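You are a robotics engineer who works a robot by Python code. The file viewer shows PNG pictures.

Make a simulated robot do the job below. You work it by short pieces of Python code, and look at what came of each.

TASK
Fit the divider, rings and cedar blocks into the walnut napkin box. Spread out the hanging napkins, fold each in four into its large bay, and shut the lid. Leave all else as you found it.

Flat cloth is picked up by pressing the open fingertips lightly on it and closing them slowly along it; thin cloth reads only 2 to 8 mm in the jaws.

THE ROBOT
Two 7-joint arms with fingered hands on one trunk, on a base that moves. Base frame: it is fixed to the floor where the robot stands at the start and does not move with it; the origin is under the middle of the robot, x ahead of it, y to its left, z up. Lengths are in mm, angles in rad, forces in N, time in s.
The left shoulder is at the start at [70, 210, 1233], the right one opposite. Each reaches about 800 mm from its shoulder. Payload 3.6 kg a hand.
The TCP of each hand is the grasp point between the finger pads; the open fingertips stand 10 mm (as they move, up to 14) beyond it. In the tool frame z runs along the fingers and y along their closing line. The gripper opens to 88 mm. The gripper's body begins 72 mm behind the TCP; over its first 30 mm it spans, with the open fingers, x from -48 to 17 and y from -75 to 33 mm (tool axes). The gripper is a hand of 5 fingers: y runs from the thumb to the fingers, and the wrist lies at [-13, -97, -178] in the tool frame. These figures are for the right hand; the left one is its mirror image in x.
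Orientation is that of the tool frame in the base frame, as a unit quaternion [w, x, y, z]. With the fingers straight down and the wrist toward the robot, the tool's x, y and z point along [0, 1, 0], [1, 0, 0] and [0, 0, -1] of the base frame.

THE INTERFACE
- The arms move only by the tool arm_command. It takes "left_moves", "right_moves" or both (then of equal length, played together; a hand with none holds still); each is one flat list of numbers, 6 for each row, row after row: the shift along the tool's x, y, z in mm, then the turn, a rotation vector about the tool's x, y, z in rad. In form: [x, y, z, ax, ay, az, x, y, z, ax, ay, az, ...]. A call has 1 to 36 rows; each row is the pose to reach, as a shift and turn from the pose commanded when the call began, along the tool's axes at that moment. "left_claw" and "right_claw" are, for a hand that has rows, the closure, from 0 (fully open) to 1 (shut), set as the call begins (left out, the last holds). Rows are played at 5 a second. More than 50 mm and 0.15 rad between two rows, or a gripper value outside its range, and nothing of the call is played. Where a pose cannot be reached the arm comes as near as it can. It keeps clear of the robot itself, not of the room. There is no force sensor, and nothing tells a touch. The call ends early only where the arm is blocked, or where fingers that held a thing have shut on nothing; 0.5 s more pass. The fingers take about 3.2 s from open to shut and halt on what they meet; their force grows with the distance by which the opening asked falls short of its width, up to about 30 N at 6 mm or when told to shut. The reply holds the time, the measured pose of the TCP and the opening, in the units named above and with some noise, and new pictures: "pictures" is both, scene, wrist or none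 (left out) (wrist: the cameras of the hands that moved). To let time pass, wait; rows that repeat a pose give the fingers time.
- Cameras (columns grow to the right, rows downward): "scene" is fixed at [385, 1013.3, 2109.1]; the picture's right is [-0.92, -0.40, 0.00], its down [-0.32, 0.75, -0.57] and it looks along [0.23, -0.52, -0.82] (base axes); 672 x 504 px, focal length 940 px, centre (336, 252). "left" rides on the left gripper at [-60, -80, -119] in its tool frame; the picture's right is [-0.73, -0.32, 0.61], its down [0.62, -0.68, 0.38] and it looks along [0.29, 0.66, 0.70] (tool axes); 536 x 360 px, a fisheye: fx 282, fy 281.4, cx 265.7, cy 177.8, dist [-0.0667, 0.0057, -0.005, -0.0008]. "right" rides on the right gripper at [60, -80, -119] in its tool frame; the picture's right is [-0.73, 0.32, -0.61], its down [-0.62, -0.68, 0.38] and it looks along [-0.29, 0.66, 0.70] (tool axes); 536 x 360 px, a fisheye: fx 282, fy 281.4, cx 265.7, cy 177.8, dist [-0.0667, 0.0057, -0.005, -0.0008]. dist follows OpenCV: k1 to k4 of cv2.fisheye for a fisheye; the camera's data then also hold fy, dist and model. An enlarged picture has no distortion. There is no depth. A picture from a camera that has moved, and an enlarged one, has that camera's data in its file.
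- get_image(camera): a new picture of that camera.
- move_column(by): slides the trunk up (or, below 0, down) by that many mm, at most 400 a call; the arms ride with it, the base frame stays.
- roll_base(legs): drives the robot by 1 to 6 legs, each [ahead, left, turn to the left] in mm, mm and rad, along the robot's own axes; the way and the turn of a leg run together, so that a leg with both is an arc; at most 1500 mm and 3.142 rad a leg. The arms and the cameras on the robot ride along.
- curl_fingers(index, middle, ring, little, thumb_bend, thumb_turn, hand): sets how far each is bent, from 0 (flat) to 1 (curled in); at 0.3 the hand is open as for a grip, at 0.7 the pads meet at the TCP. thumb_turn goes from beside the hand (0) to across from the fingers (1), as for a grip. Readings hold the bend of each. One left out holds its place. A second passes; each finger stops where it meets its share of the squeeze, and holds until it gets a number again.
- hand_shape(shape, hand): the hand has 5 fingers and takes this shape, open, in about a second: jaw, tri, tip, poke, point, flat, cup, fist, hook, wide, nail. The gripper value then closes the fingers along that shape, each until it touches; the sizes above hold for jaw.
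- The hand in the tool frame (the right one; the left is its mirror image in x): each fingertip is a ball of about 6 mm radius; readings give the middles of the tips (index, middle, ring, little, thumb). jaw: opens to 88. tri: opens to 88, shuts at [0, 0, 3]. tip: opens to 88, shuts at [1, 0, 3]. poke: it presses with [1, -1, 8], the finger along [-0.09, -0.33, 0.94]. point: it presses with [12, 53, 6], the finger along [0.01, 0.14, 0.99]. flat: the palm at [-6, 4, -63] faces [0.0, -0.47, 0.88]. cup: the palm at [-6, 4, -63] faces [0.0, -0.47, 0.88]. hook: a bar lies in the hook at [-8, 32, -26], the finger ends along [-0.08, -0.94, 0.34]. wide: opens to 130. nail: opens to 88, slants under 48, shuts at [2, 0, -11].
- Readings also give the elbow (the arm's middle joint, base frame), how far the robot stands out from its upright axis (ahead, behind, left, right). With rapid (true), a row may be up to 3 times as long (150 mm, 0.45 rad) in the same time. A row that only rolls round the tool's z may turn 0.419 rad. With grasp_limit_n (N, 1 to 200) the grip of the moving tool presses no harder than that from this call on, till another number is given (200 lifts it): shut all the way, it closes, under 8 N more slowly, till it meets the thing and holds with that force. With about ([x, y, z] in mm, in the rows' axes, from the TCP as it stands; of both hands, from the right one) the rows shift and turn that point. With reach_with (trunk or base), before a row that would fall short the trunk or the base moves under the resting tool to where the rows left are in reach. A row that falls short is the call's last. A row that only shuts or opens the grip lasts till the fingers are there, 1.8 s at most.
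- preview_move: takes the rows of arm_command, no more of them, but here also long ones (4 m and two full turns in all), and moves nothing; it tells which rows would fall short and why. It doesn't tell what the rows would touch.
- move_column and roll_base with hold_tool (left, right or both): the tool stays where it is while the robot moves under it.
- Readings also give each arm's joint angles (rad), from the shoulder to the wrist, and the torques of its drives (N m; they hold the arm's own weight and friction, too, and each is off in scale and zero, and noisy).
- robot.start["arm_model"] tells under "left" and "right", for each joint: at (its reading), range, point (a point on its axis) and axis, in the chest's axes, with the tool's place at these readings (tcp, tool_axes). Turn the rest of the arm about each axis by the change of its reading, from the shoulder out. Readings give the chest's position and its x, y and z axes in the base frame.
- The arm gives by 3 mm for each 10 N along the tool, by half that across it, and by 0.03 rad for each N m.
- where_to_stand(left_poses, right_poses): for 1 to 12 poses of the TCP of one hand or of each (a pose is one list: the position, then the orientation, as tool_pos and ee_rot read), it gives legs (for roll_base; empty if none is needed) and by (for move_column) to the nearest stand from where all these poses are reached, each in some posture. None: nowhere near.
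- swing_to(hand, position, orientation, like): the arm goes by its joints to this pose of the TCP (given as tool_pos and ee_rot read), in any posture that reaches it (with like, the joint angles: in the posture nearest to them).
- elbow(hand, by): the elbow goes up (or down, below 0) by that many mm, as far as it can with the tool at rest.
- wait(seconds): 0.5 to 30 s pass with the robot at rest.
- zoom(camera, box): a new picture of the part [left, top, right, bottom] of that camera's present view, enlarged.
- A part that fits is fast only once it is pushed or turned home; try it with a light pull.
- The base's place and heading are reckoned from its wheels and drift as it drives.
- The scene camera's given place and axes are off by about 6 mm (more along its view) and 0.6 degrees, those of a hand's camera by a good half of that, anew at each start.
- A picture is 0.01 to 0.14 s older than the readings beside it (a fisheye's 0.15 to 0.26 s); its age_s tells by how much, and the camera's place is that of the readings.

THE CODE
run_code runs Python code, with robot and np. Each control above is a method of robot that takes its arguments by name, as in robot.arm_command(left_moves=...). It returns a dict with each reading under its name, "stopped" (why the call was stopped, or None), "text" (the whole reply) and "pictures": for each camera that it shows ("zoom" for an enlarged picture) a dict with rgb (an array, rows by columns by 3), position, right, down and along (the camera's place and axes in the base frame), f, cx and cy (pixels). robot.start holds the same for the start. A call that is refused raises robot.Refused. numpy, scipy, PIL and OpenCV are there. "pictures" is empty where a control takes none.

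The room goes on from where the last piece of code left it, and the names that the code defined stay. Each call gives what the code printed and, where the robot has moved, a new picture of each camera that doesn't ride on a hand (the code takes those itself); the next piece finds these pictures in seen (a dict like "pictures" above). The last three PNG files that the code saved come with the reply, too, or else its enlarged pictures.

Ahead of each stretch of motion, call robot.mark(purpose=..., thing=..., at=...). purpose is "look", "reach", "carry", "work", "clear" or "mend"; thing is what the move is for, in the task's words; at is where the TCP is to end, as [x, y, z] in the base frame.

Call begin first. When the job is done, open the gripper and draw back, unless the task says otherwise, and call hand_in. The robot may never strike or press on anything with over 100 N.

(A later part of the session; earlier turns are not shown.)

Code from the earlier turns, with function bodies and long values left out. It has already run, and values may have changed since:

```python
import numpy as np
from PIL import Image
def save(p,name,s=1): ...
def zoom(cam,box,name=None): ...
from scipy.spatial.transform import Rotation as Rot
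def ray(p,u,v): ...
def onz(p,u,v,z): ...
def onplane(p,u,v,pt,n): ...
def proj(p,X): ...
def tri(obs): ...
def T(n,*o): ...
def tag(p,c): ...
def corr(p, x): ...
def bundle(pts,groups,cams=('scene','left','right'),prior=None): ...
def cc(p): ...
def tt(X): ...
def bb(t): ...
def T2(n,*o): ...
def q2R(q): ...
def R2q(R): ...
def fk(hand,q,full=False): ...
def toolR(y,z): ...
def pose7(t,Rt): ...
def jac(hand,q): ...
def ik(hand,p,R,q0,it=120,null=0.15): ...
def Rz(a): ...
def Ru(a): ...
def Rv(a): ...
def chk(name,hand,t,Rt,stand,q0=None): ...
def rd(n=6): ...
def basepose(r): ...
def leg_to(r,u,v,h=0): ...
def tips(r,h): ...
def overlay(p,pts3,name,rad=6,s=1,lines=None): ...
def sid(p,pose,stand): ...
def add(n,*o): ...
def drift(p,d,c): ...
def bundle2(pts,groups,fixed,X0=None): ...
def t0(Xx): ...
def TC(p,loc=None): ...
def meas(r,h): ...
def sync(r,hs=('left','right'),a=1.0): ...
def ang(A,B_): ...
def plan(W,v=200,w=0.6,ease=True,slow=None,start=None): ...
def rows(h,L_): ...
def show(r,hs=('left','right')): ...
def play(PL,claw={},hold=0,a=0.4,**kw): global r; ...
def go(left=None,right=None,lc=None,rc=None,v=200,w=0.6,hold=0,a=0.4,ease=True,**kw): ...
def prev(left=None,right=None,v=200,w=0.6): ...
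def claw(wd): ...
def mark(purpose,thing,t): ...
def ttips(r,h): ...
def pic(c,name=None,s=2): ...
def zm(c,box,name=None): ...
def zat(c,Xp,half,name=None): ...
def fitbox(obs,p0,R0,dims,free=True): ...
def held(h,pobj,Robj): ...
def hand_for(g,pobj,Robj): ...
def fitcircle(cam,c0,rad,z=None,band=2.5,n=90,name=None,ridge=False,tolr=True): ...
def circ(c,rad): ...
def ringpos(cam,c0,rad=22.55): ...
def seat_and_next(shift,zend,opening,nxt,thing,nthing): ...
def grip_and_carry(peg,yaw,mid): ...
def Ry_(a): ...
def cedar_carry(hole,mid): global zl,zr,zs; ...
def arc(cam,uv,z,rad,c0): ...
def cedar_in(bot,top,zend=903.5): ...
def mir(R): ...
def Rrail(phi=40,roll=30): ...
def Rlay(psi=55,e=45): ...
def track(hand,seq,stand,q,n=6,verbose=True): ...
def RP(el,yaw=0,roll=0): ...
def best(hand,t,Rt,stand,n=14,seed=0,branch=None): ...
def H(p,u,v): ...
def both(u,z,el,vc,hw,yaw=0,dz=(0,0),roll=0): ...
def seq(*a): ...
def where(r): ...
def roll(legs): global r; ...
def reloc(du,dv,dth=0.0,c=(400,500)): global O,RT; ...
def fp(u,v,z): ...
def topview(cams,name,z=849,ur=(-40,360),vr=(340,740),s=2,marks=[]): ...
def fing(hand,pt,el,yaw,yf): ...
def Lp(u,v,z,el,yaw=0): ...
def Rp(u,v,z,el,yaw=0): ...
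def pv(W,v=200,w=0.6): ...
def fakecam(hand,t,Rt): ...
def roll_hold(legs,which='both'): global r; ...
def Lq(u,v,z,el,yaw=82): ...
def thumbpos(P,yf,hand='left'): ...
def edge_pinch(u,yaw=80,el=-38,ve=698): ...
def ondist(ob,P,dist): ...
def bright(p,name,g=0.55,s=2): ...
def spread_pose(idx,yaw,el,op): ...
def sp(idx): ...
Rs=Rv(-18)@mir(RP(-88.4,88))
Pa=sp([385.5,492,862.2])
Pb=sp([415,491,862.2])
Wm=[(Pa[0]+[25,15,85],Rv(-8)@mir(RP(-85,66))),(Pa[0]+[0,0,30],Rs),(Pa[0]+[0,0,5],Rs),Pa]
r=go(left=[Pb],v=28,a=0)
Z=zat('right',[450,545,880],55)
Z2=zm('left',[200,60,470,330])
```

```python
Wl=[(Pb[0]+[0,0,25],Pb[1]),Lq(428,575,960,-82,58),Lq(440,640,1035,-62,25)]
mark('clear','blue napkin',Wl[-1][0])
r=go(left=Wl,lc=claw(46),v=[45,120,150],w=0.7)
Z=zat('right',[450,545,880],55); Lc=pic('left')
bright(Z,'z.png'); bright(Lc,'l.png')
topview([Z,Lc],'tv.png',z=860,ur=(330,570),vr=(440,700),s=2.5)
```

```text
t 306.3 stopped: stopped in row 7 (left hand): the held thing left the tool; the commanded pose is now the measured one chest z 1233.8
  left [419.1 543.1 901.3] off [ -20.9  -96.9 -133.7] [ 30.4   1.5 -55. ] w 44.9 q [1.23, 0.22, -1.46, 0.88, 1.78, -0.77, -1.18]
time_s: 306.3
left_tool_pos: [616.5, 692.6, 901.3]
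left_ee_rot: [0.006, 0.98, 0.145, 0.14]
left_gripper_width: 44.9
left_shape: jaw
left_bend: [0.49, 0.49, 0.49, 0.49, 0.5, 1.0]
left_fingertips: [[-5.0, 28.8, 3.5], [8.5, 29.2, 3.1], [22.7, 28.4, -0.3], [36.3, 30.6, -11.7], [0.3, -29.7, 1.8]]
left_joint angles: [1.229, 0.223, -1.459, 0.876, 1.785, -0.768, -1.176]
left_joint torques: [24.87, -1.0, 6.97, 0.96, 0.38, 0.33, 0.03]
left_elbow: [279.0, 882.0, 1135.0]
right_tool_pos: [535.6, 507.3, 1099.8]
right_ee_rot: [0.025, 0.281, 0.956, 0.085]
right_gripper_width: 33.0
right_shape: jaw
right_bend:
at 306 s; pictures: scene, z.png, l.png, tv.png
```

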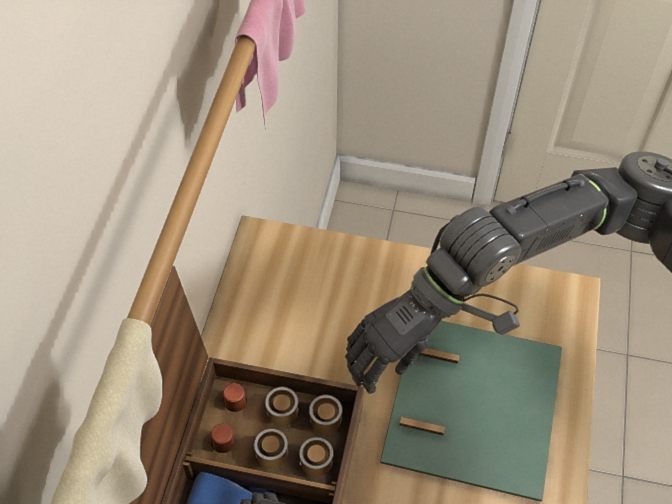

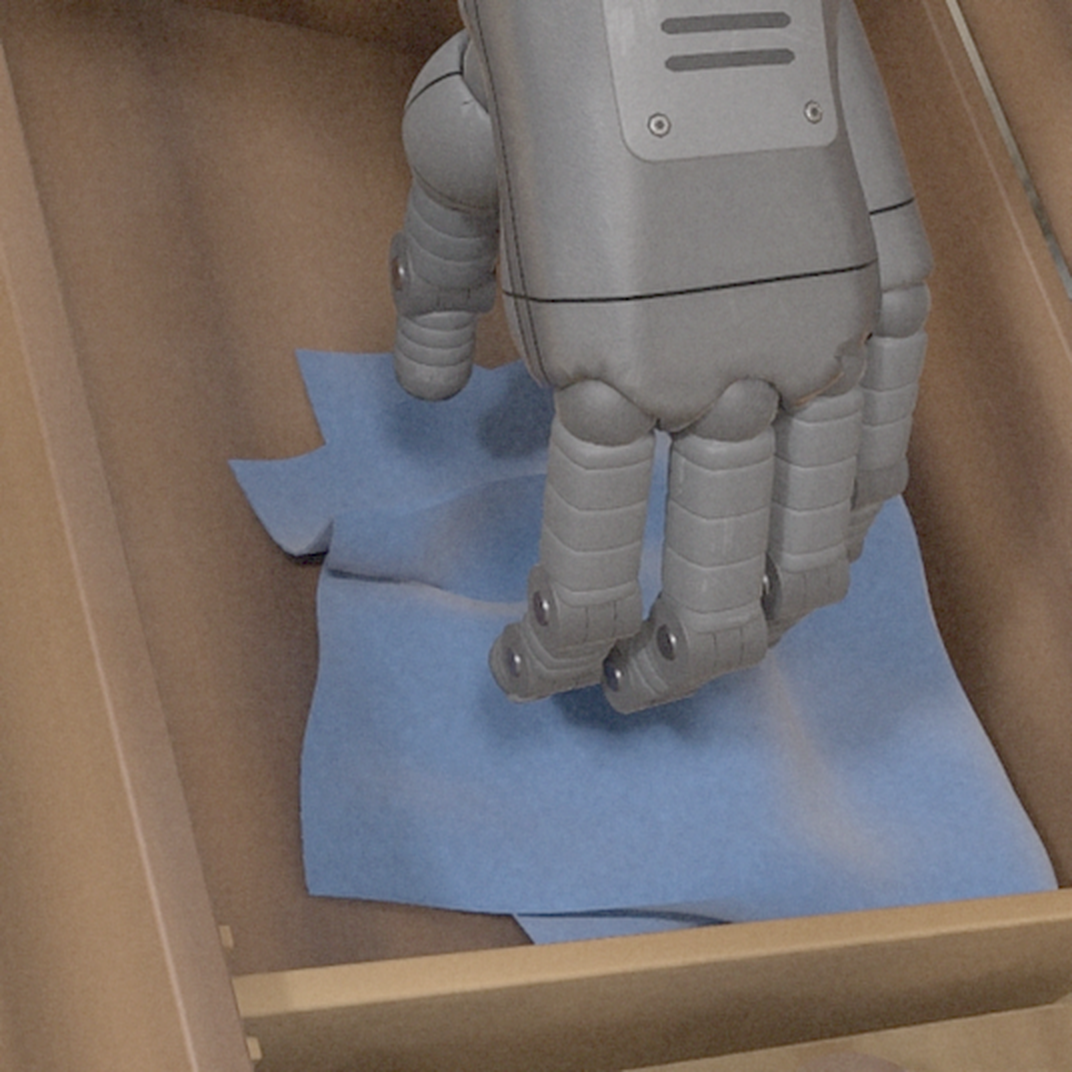

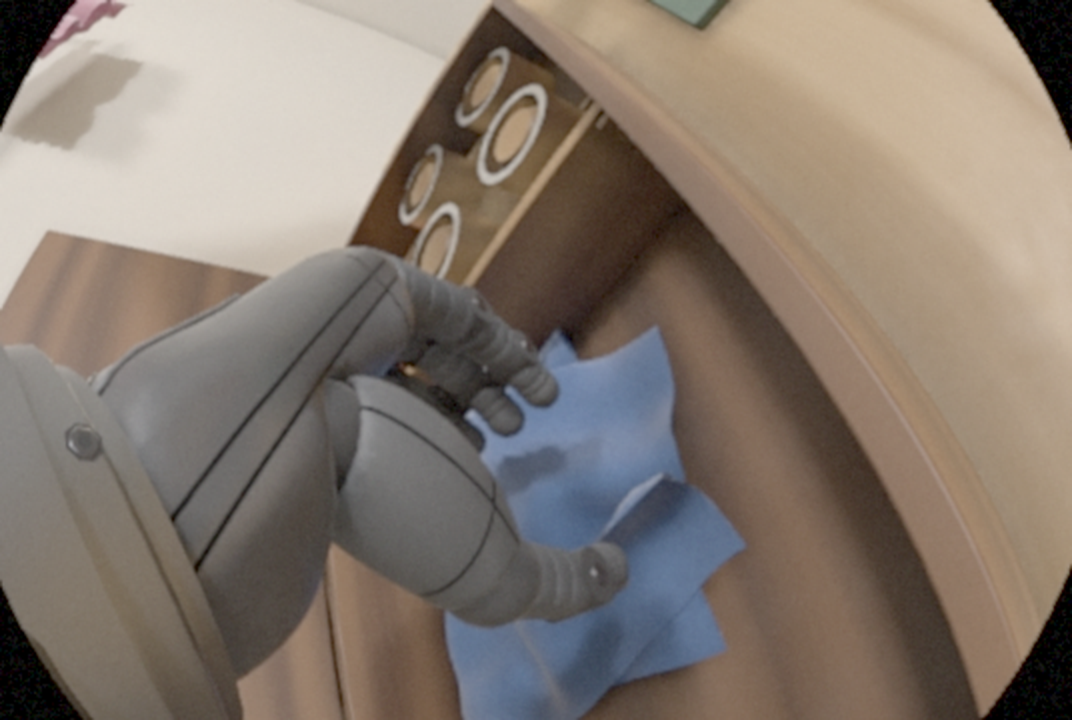

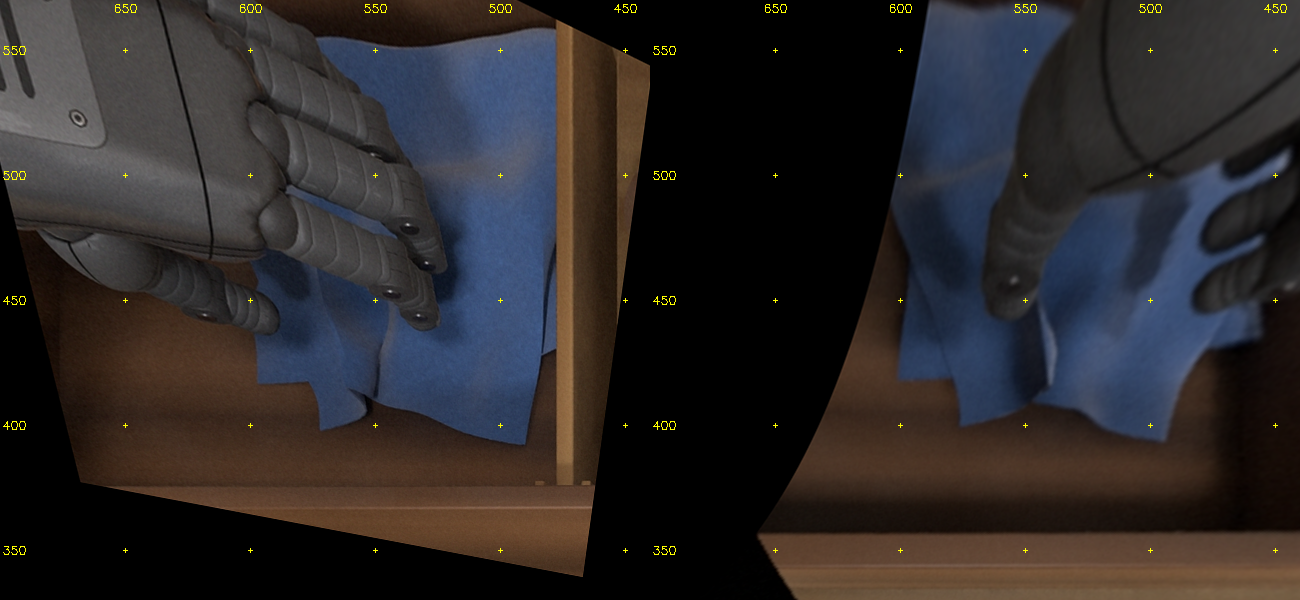

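```python
Ra=Rv(-14)@mir(RP(-87.2,88)); Rb_=Rv(-14)@mir(RP(-88.4,91))
Pa=(np.array([405,511,862.4])-Ra@np.array([-5,28.5,3.5]),Ra); Pb=(np.array([408,497,862.4])-Rb_@np.array([-5,49.3,2.]),Rb_)
for P,y in ((Pa,28.5),(Pb,49.5)): print(P[0],[np.round(P[0]+P[1]@x,1) for x in ([0,-y-1,1.5],[9,y+.5,3])])
mark('mend','blue napkin',Pb[0])
r=go(left=[(Pa[0]+[0,0,14],Ra),(Pa[0]+[0,0,4],Ra),Pa],v=[50,35,18],w=0.5,a=0); print(ttips(r,'left'))
n=8; rowsb=[(Pa[0]+(Pb[0]-Pa[0])*min(1,(i+1.8)/n),Rot.from_rotvec(min(1,(i+1.8)/n)*Rot.from_matrix(Pb[1]@Pa[1].T).as_rotvec()).as_matrix()@Pa[1]) for i in range(n)]
r=play({'left':rowsb},{'left':0.0},a=0)
print(ttips(r,'left'))
Z=zat('right',[450,545,880],55); Z2=zm('left',[200,90,470,360])
bright(Z,'z.png'); bright(Z2,'z2.png',s=1); 
```

```text
[408.4 539.8 865.4] [array([408.1, 569.2, 862.3]), array([418.5, 511. , 866.3])]
[413.5 546.2 864.4] [array([415.1, 596.7, 861.8]), array([421.8, 496. , 864.8])]
t 308.1 stopped: None chest z 1234.0
  left [408.  539.3 868.2] off [-0.3 -0.5  2.8] [ 0.3 -0.1 -0. ] w 44.9 q [1.16, 0.16, -1.41, 0.75, 1.83, -0.81, -1.34]
[[404.6 510.2 865.1]
 [417.6 510.3 868.8]
 [430.6 511.7 875.5]
 [441.  510.5 889.9]
 [408.  569.1 864.9]]
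t 310.1 stopped: None chest z 1233.9
  left [413.9 546.  865.9] off [ 0.3 -0.2  1.5] [-0.   0.1  0.2] w 81.6 q [1.17, 0.11, -1.39, 0.64, 1.85, -0.88, -1.44]
[[408.5 496.1 863.3]
 [422.4 495.  866. ]
 [434.9 495.6 872.8]
 [444.1 497.9 891.1]
 [416.  595.5 864.5]]
at 310 s; pictures: scene, z.png, z2.png
```

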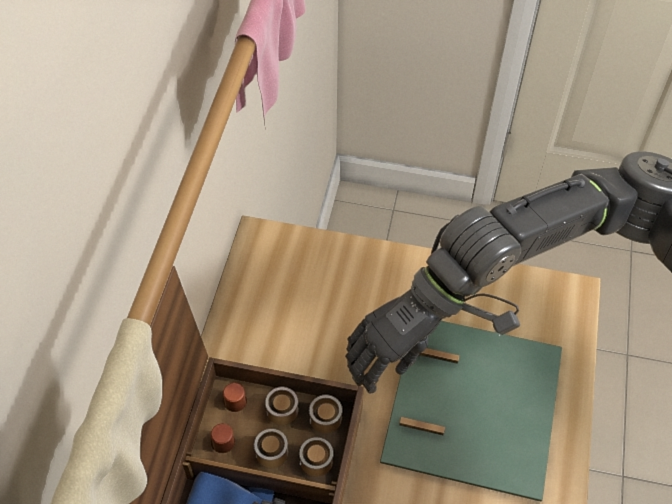

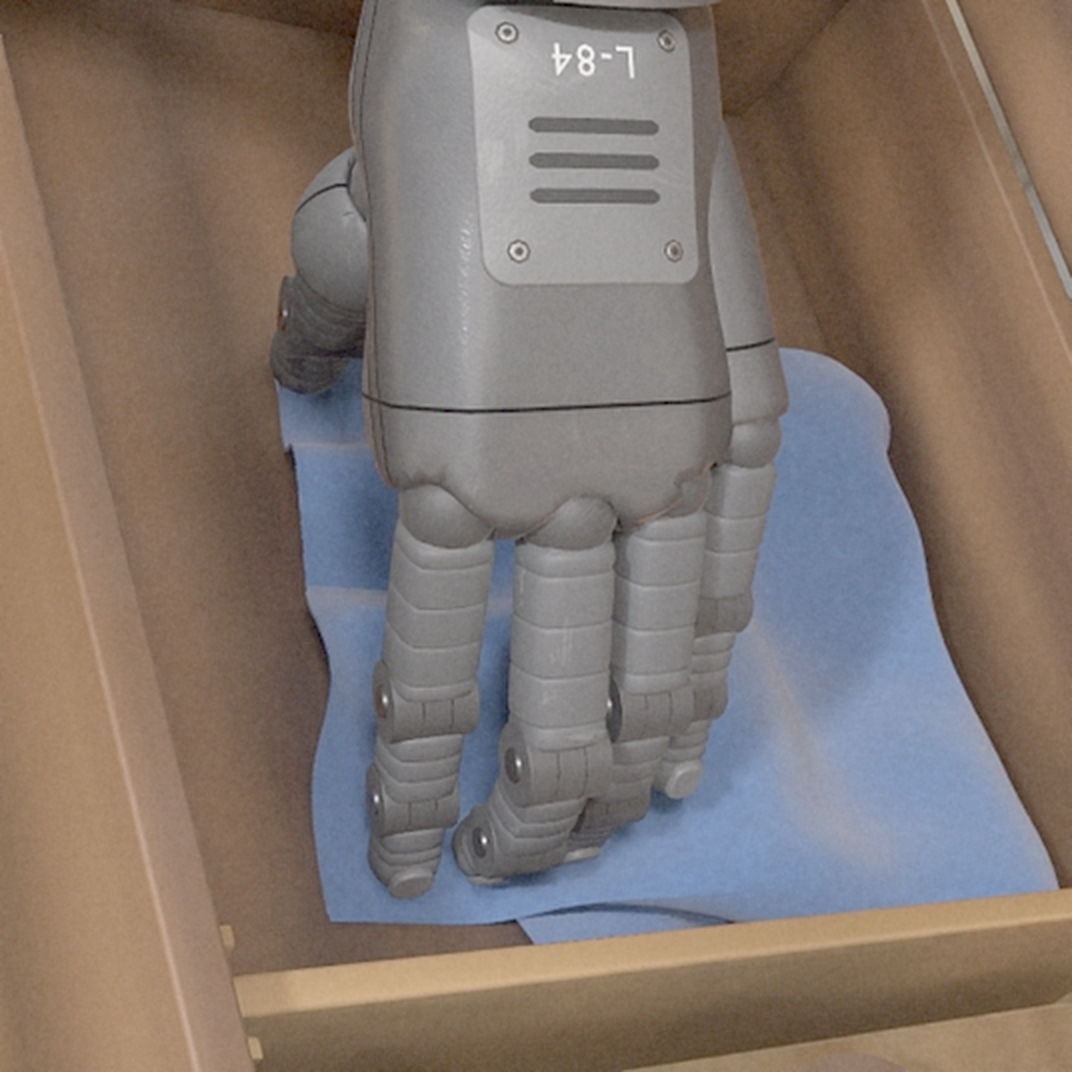

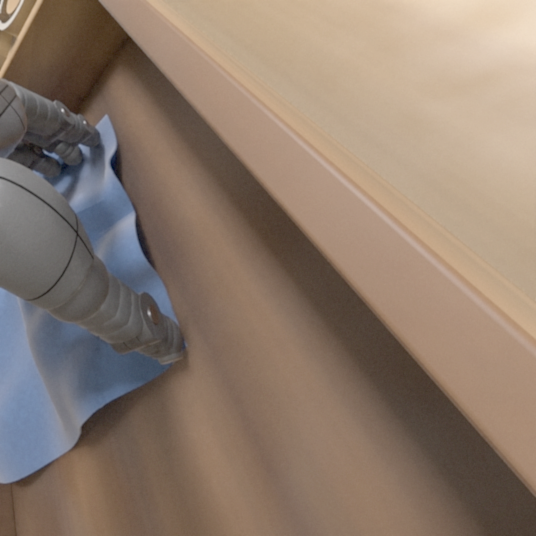

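```python
mark('clear','blue napkin',[440,640,1035])
Wl=[(Pb[0]+[0,0,25],Pb[1]),Lq(428,578,960,-82,58),Lq(440,640,1035,-62,25)]
r=go(left=Wl,v=[45,120,150],w=0.7)
Z=zat('right',[450,545,880],55); Lc=pic('left')
bright(Z,'z.png'); bright(Lc,'l.png')
topview([Z,Lc],'tv.png',z=860,ur=(330,570),vr=(440,700),s=2.5)
```

```text
t 315.2 stopped: None chest z 1233.6
  left [ 439.8  639.3 1035.5] off [-0.2 -0.7  0.5] [-0.2 -0.1 -0.1] w 86.7 q [1.28, 0.69, -1.42, 1.6, 0.55, -0.6, 0.91]
at 315 s; pictures: scene, z.png, l.png, tv.png
```

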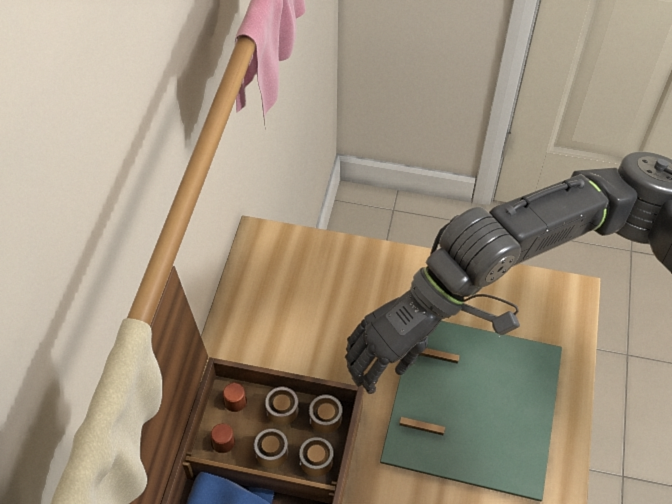

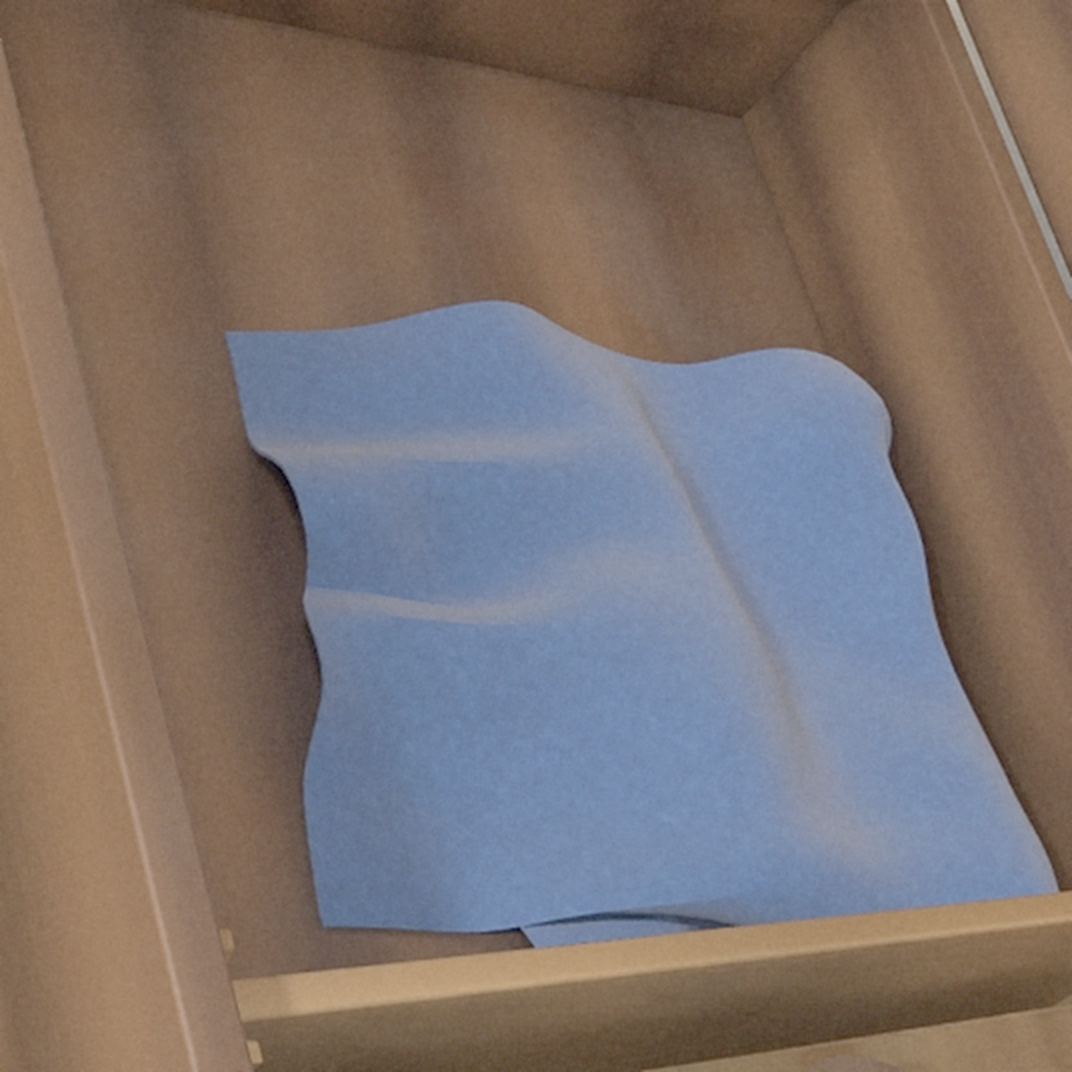

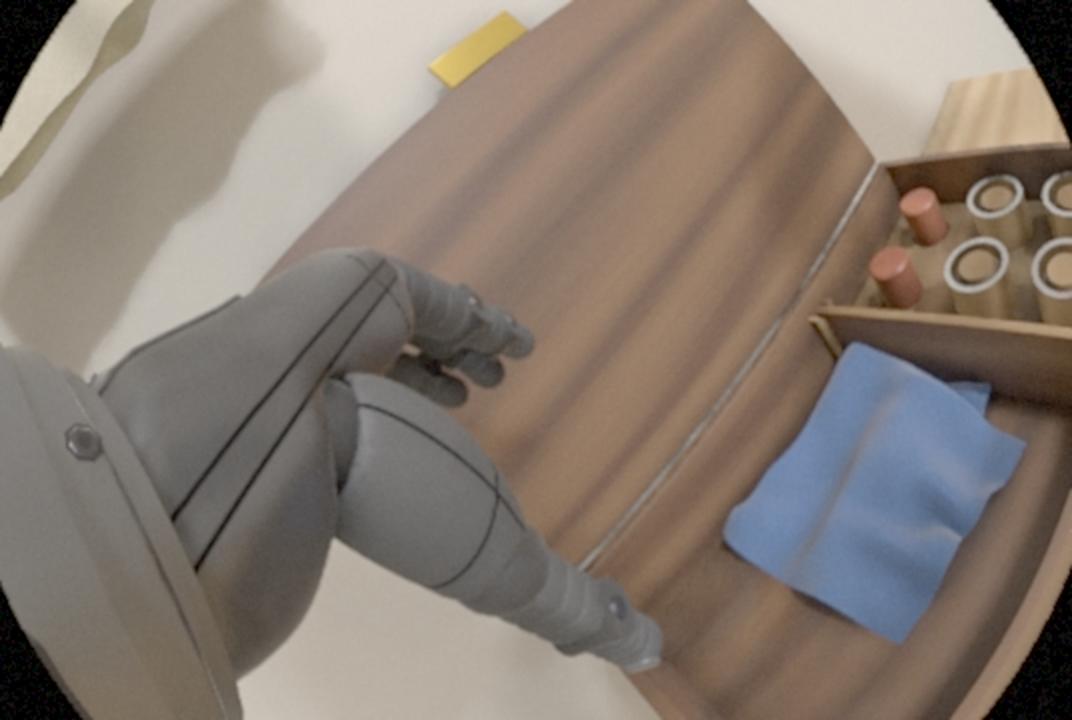

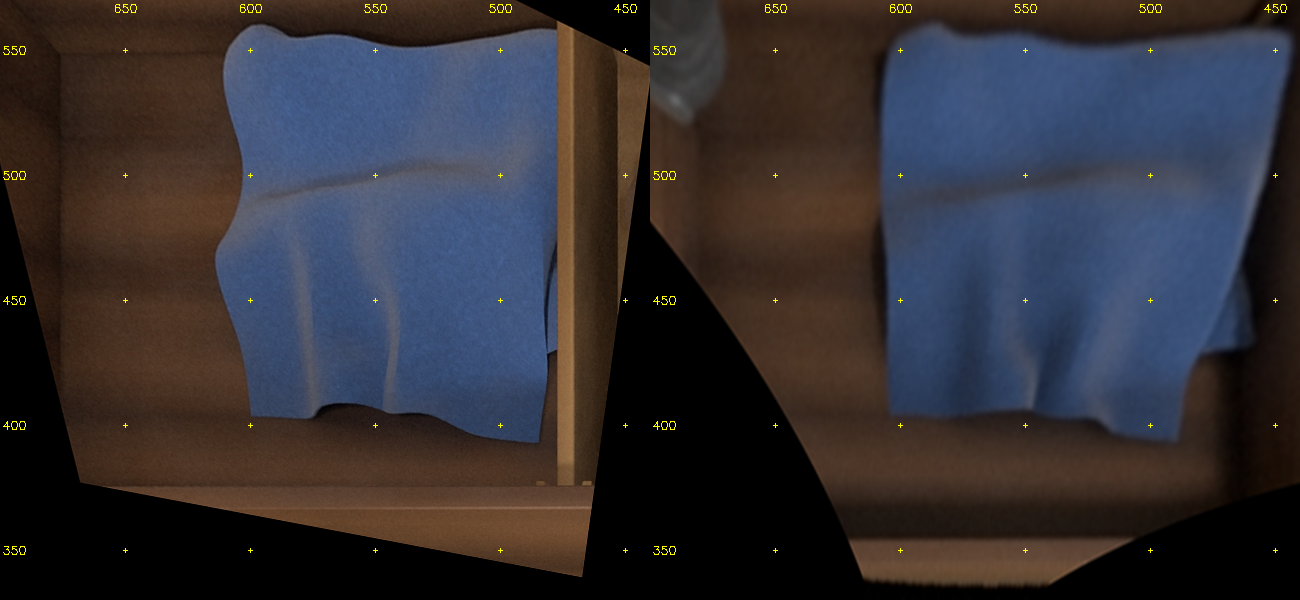

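```python
WL=[Lq(440,700,1085,-38,8),Lq(450,750,1140,-5,2),Lq(466,772,1200,30,0)]
WR=[Rp(335,430,1105,-55,25),Rp(405,500,1145,-12,14),Rp(466,550,1200,29,10)]
print(pv({'left':WL+[Lq(488,772,1292,30,0)],'right':WR+[Rp(488,550,1292,29,10)]},v=200,w=0.65))
```

```text
(25, ['every row is in reach'])
at 315 s; pictures: scene
```

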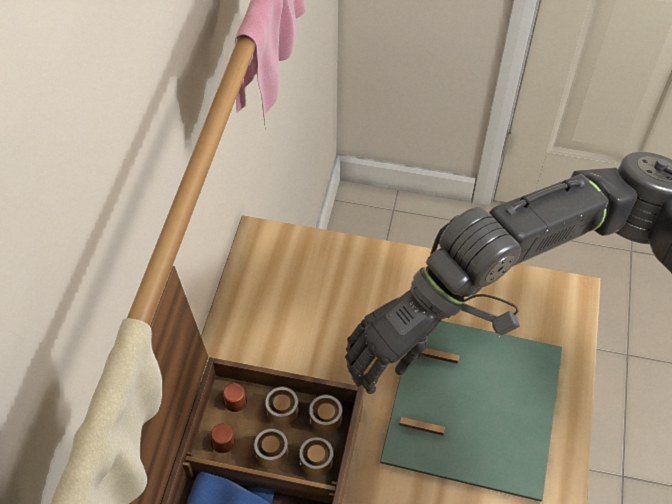

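```python
mark('reach','cream napkin',[488,661,1292])
r=go(left=WL,right=WR,lc=claw(45),rc=claw(45),v=200,w=0.65)
Lc=pic('left'); Rc=pic('right'); bright(Lc,'l.png',g=0.9); bright(Rc,'r.png',g=0.9)
```

```text
t 320.1 stopped: None chest z 1233.5
  left [ 466.1  772.1 1199.3] off [ 0.1  0.1 -0.7] [ 0.2  0.  -0. ] w 44.7 q [0.94, 0.45, -1.0, 0.97, -2.02, -1.31, 2.74]
  right [ 467.1  550.7 1199.4] off [ 1.1  0.7 -0.6] [-0.1 -0.1 -0.2] w 43.8 q [0.99, -0.07, -0.9, 0.65, -2.3, -1.29, 2.74]
at 320 s; pictures: scene, l.png, r.png
```

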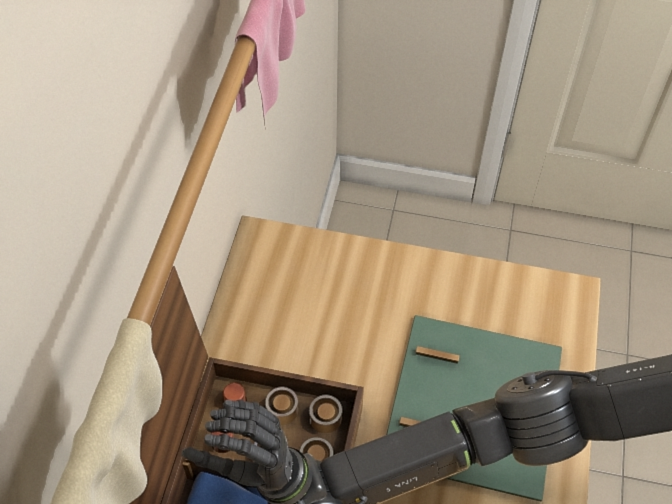

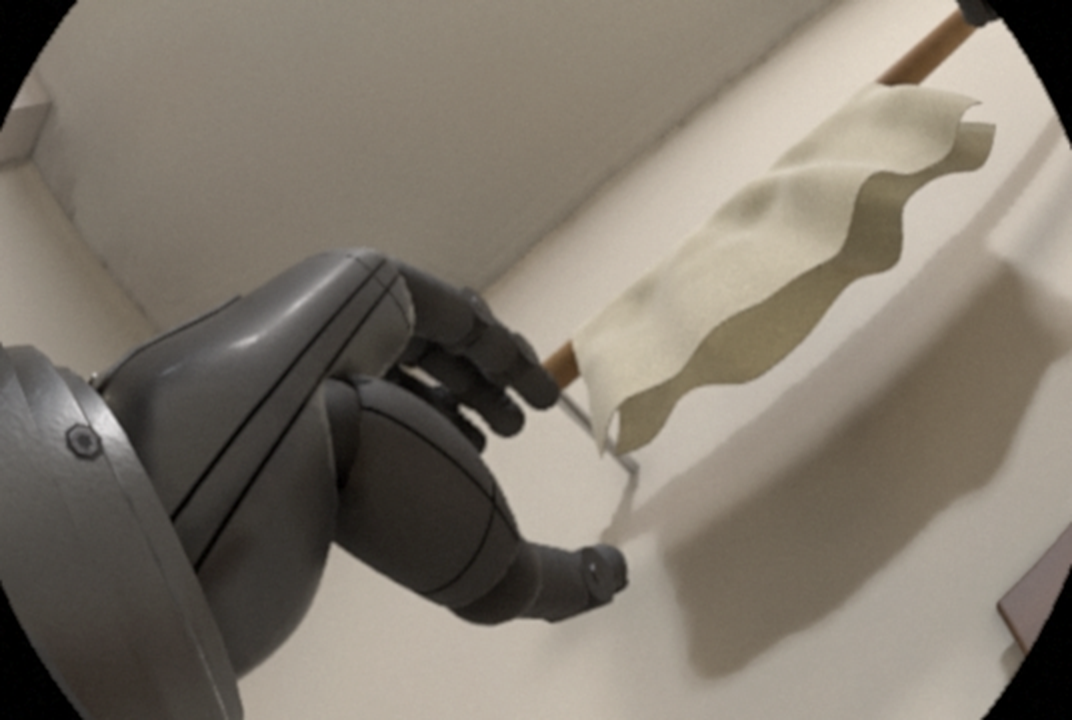

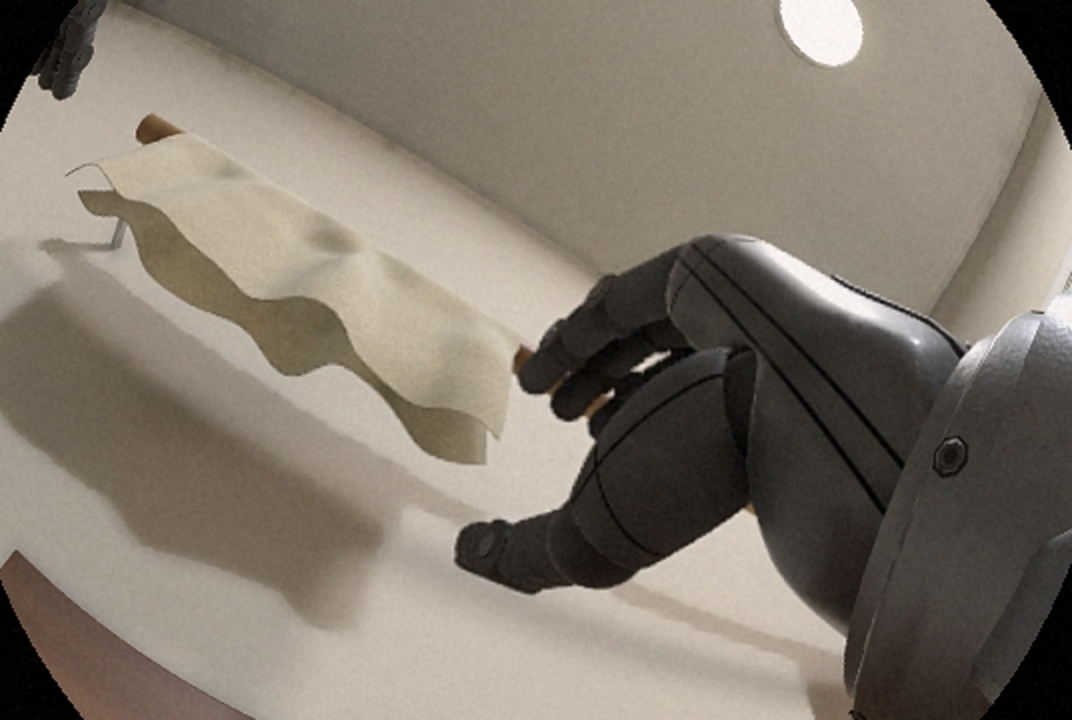

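```python
ZLl=zm('left',[280,170,360,250],'a.png'); ZLr=zm('left',[435,25,515,105],'b.png')
ZRl=zm('right',[20,50,100,130],'c.png'); ZRr=zm('right',[185,170,265,250],'d.png')
Image.fromarray(np.vstack([np.hstack([ZLl['rgb'],ZLr['rgb']]),np.hstack([ZRl['rgb'],ZRr['rgb']])]).astype(np.uint8)).save('m.png')
import os
for f in 'abcd': os.remove(f+'.png')
print('FL',tri([H(Lc,603,455),H(Rc,67,176)]),'FR',tri([H(Lc,980,103),H(Rc,497,438)]))
print('BL',tri([H(Lc,620,452),H(Rc,78,192)]),'BR',tri([H(Lc,995,125),H(Rc,486,463)]))
```

```text
FL (array([ 507.4,  782.3, 1263.2]), [1.1, 1.1]) FR (array([ 507.4,  537.1, 1274.9]), [0.5, 0.5])
BL (array([ 517.7,  780.2, 1274.8]), [1.0, 1.0]) BR (array([ 521. ,  534.3, 1274. ]), [0.3, 0.3])
at 320 s; pictures: m.png
```

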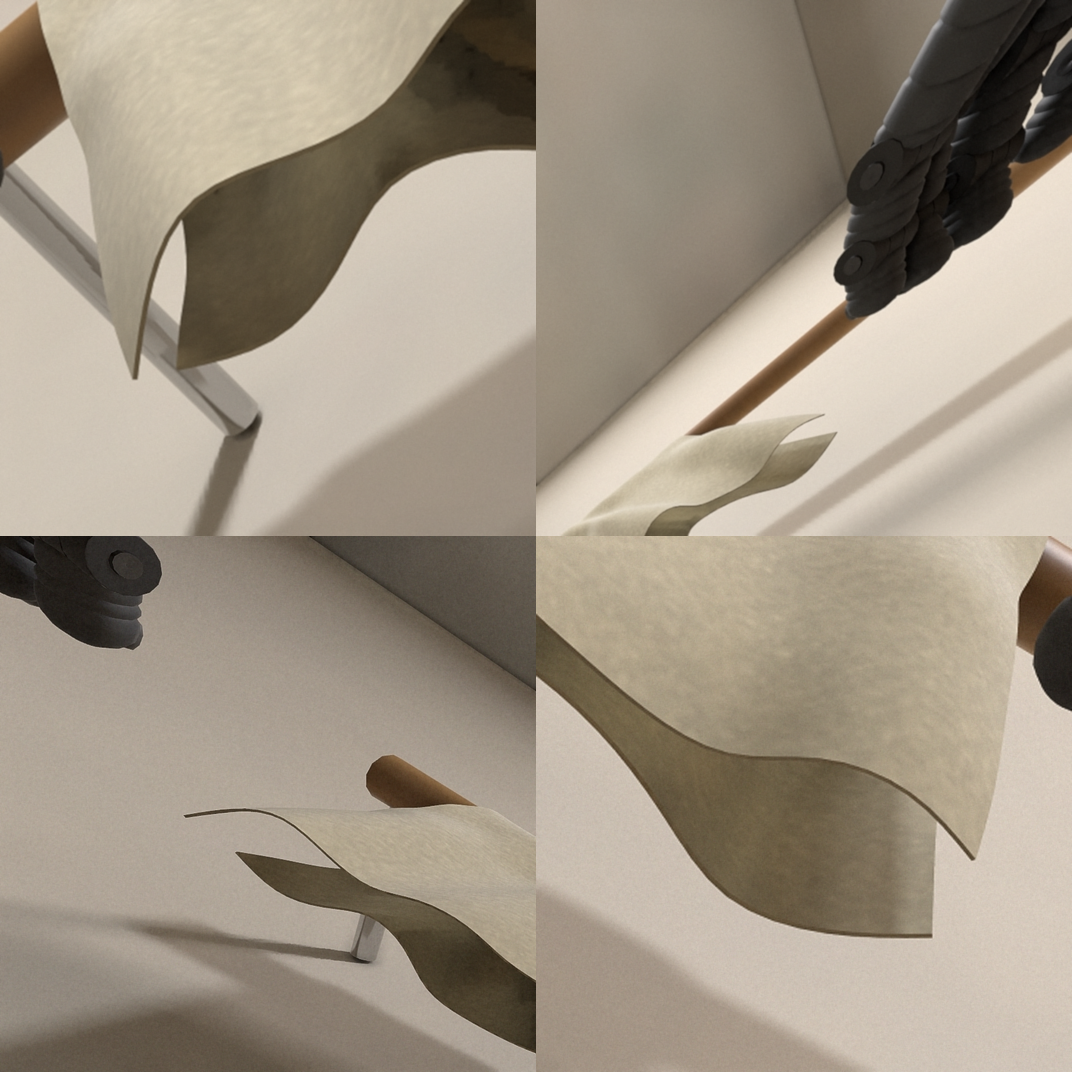

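```python
FL=tri([(ZLl,135,378),(ZRl,185,280)]); BL=tri([(ZLl,177,368),(ZRl,237,317)]); FR=tri([(ZLr,287,414),(ZRr,437,322)]); BR=tri([(ZLr,300,433),(ZRr,396,401)])
print(FL,BL,FR,BR,sep='\n')
for nm,cam,z,pts in [('L front',ZLl,FL[0][2],[(135,378),(142,300),(160,245),(185,210),(240,175),(300,152),(360,120),(420,60)]),('L back',ZLl,BL[0][2],[(177,368),(240,352),(290,328),(330,280),(365,215),(400,180),(460,153)]),
  ('R front',ZRr,FR[0][2],[(437,322),(395,275),(350,243),(300,226),(230,220),(170,208),(100,165),(30,105)]),('R back',ZRr,BR[0][2],[(396,401),(330,400),(270,392),(215,375),(170,335),(120,265),(70,205),(0,135)])]:
    print(nm,[tuple(np.round(onz(cam,*p,z)[:2]).astype(int).tolist()) for p in pts])
# check hem heights by the other camera
Lf=[onz(ZLl,*p,FL[0][2]) for p in [(135,378),(142,300),(160,245),(185,210),(240,175),(300,152),(360,120),(420,60)]]; Lb=[onz(ZLl,*p,BL[0][2]) for p in [(177,368),(240,352),(290,328),(330,280),(365,215),(400,180),(460,153)]]
overlay(ZRl,[],'a.png',lines=[Lf,Lb],s=1.5)
Rf=[onz(ZRr,*p,FR[0][2]) for p in [(437,322),(395,275),(350,243),(300,226),(230,220),(170,208),(100,165),(30,105)]]; Rb2=[onz(ZRr,*p,BR[0][2]) for p in [(396,401),(330,400),(270,392),(215,375),(170,335),(120,265),(70,205),(0,135)]]
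overlay(ZLr,[],'b.png',lines=[Rf,Rb2],s=1.5)
```

```text
(array([ 507.3,  783. , 1261.2]), [0.8, 0.8])
(array([ 519.4,  783.6, 1277.4]), [1.0, 1.0])
(array([ 507.6,  535.8, 1274.5]), [0.7, 0.7])
(array([ 521.8,  533.5, 1274.6]), [0.5, 0.5])
L front [(506, 783), (498, 775), (494, 768), (492, 763), (493, 755), (495, 748), (497, 740), (495, 730)]
L back [(518, 783), (522, 775), (524, 768), (521, 760), (517, 750), (516, 744), (518, 736)]
R front [(508, 536), (505, 544), (504, 552), (506, 559), (510, 567), (513, 574), (513, 585), (510, 596)]
R back [(522, 533), (527, 541), (531, 549), (533, 556), (530, 565), (524, 576), (520, 585), (516, 598)]
at 320 s; pictures: a.png, b.png
```

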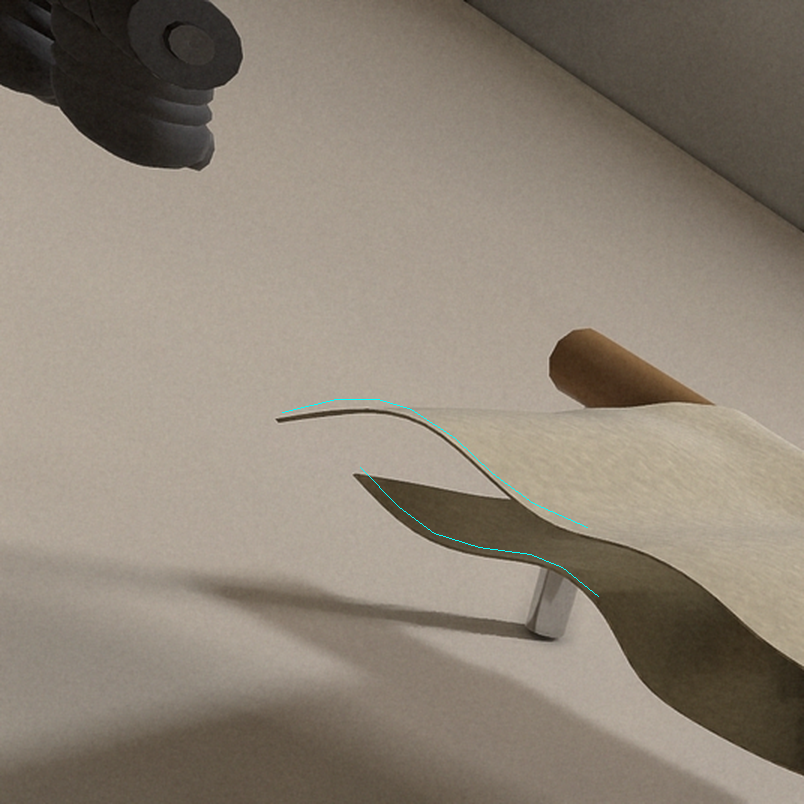

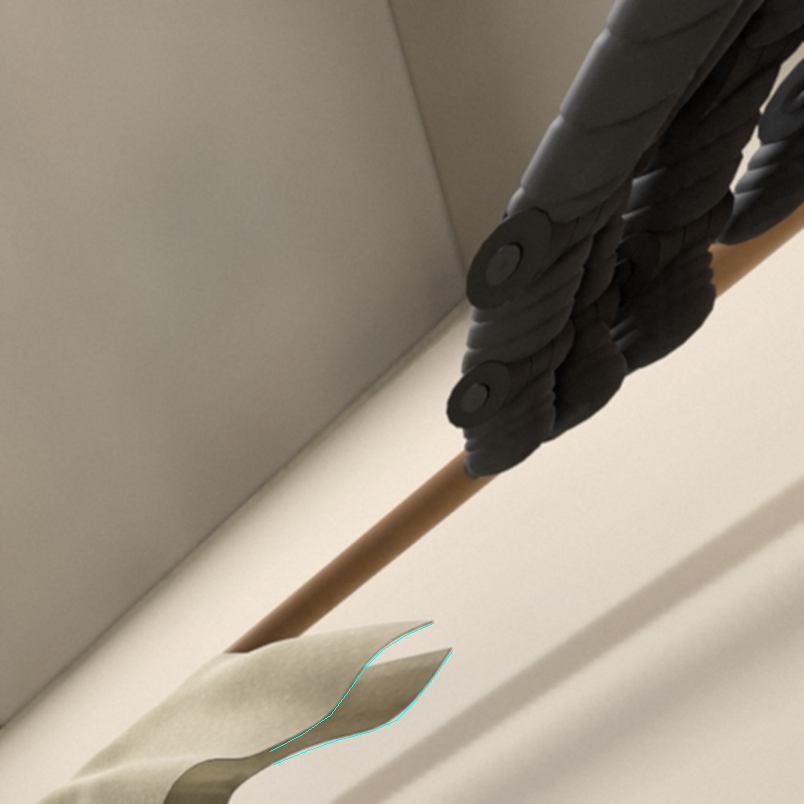

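```python
def thumb_at(hand,pt,el,yaw,op):
    R_=RP(el,yaw); R_=mir(R_) if hand=='left' else R_
    return (np.array(pt,float)-R_@np.array([0,-op/2-7,2.]),R_)
GL=thumb_at('left',[510.5,766.5,1262],34,0,44.5); GR=thumb_at('right',[518.5,553,1274],30,10,44)
print(GL[0],GR[0])
WL=[(GL[0]+[-3,0,-58],mir(RP(31,0))),(GL[0]+[0,0,-25],GL[1]),GL]; WR=[(GR[0]+[-5,0,-62],GR[1]),(GR[0]+[0,0,-25],GR[1]),GR]
g=pv({'left':WL,'right':WR},v=80); print(g)
if 'every row' in g[1][0]:
    r=go(left=WL,right=WR,v=[80,70,45])
    ZLl=zat('left',GL[0]+[5,0,0],50); ZRr=zat('right',GR[0]+[5,0,0],50)
    Image.fromarray(np.hstack([ZLl['rgb'],ZRr['rgb']]).astype(np.uint8)).save('m.png')
    print(ttips(r,'left'),ttips(r,'right'))
```

```text
[ 492.5  766.5 1285.1] [ 502.5  550.2 1298.1]
(10, ['right hand would fall short: row 4, 5, 6 (row 4: joint 6 at its end (1 is at the shoulder); short by 15.0 mm and 0.0 rad; another posture of the arm reaches the last pose'])
at 320 s; pictures: scene
```

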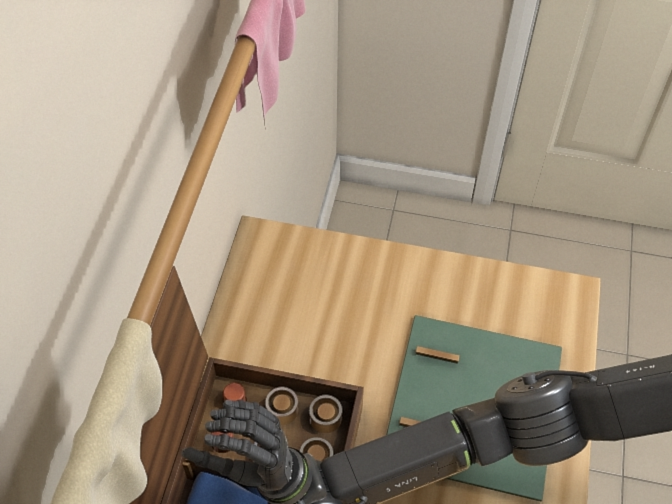

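```python
for elr in (30,27,25):
    GR=thumb_at('right',[518.5,553,1274],elr,10,44)
    WL=[(GL[0]+[-20,2,-45],mir(RP(31,0))),(GL[0]+[-4,0,-17],GL[1]),GL]; WR=[(GR[0]+[-28,0,-45],GR[1]),(GR[0]+[-4,0,-17],GR[1]),GR]
    print(elr,GR[0],pv({'left':WL,'right':WR},v=80))
```

```text
30 [ 502.5  550.2 1298.1] (10, ['every row is in reach'])
27 [ 503.8  550.4 1298.9] (10, ['every row is in reach'])
25 [ 504.6  550.6 1299.4] (10, ['every row is in reach'])
at 320 s; pictures: scene
```

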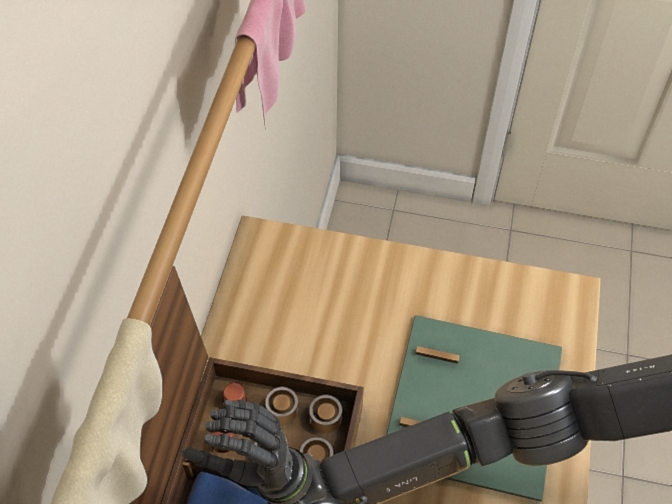

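```python
GR=thumb_at('right',[518.5,553,1274],29,10,44)
WL=[(GL[0]+[-20,2,-45],mir(RP(31,0))),(GL[0]+[-4,0,-17],GL[1]),GL]; WR=[(GR[0]+[-28,0,-45],GR[1]),(GR[0]+[-4,0,-17],GR[1]),GR]
r=go(left=WL,right=WR,v=[80,60,40])
ZLl=zat('left',GL[0]+[5,0,0],50); ZRr=zat('right',GR[0]+[5,0,0],50)
Image.fromarray(np.hstack([ZLl['rgb'],ZRr['rgb']]).astype(np.uint8)).save('m.png')
print(ttips(r,'left'),ttips(r,'right'))
```

```text
t 323.1 stopped: None chest z 1233.9
  left [ 492.7  766.9 1285.6] off [0.2 0.4 0.5] [-0.1  0.1 -0.1] w 44.7 q [1.13, 0.39, -0.99, 0.85, -2.02, -1.25, 2.79]
  right [ 504.7  551.3 1297.4] off [ 1.7  1.  -1. ] [-0.1 -0.1 -0.2] w 43.8 q [1.26, -0.09, -1.09, 0.52, -2.0, -1.22, 2.75]
[[ 480.   762.  1310.3]
 [ 478.9  776.5 1310.9]
 [ 476.5  790.2 1310. ]
 [ 467.4  802.4 1304.5]
 [ 510.9  766.2 1262.6]] [[ 493.1  554.4 1323.5]
 [ 495.6  539.9 1323.1]
 [ 495.1  526.7 1321.8]
 [ 487.   511.8 1319.4]
 [ 521.5  554.5 1274. ]]
at 323 s; pictures: scene, m.png
```

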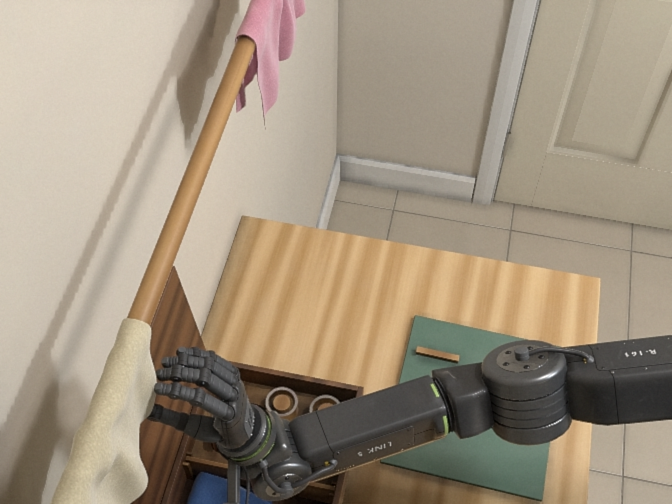

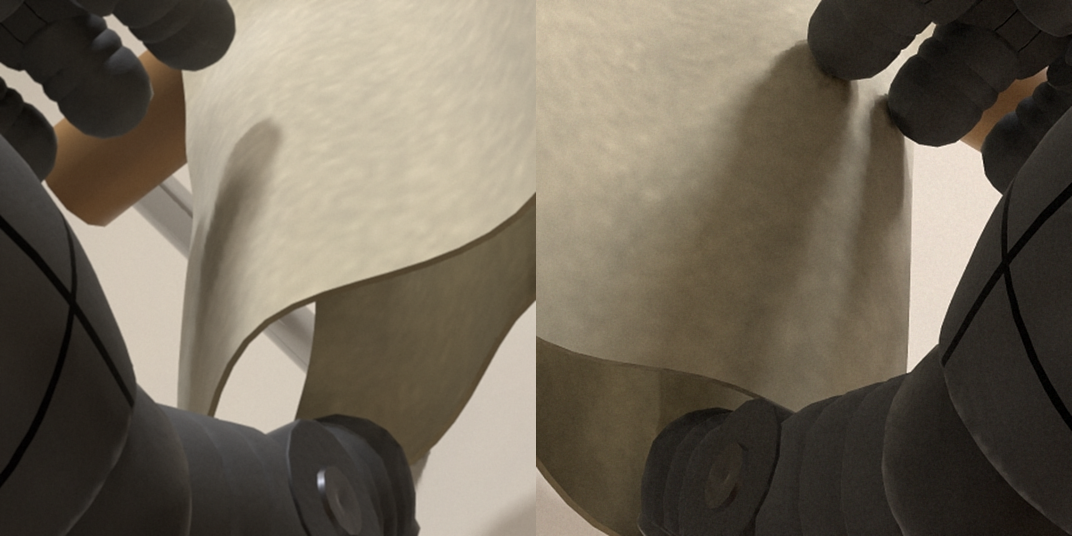

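```python
A=zat('right',[505,765,1275],25); B=zat('left',[510,553,1285],25)
print(A['position'],B['position'])
Lf=[onz(ZLl,*p,z) for z in (1262,1268) for p in [(215,412),(235,360),(270,320),(320,298),(400,272),(480,238),(535,195)]]
overlay(A,[],'a.png',lines=[Lf[:7],Lf[7:]],s=1.5); Image.fromarray(np.asarray(B['rgb']).astype(np.uint8)).save('b.png')
print(np.round(Lf))
```

```text
[ 431.1  600.2 1167.5] [ 435.4  709.8 1157.8]
[[ 497.  771. 1262.]
 [ 493.  766. 1262.]
 [ 492.  760. 1262.]
 [ 493.  755. 1262.]
 [ 496.  748. 1262.]
 [ 498.  741. 1262.]
 [ 497.  734. 1262.]
 [ 500.  775. 1268.]
 [ 497.  769. 1268.]
 [ 496.  763. 1268.]
 [ 497.  758. 1268.]
 [ 499.  750. 1268.]
 [ 501.  742. 1268.]
 [ 501.  736. 1268.]]
at 323 s; pictures: a.png, b.png
```

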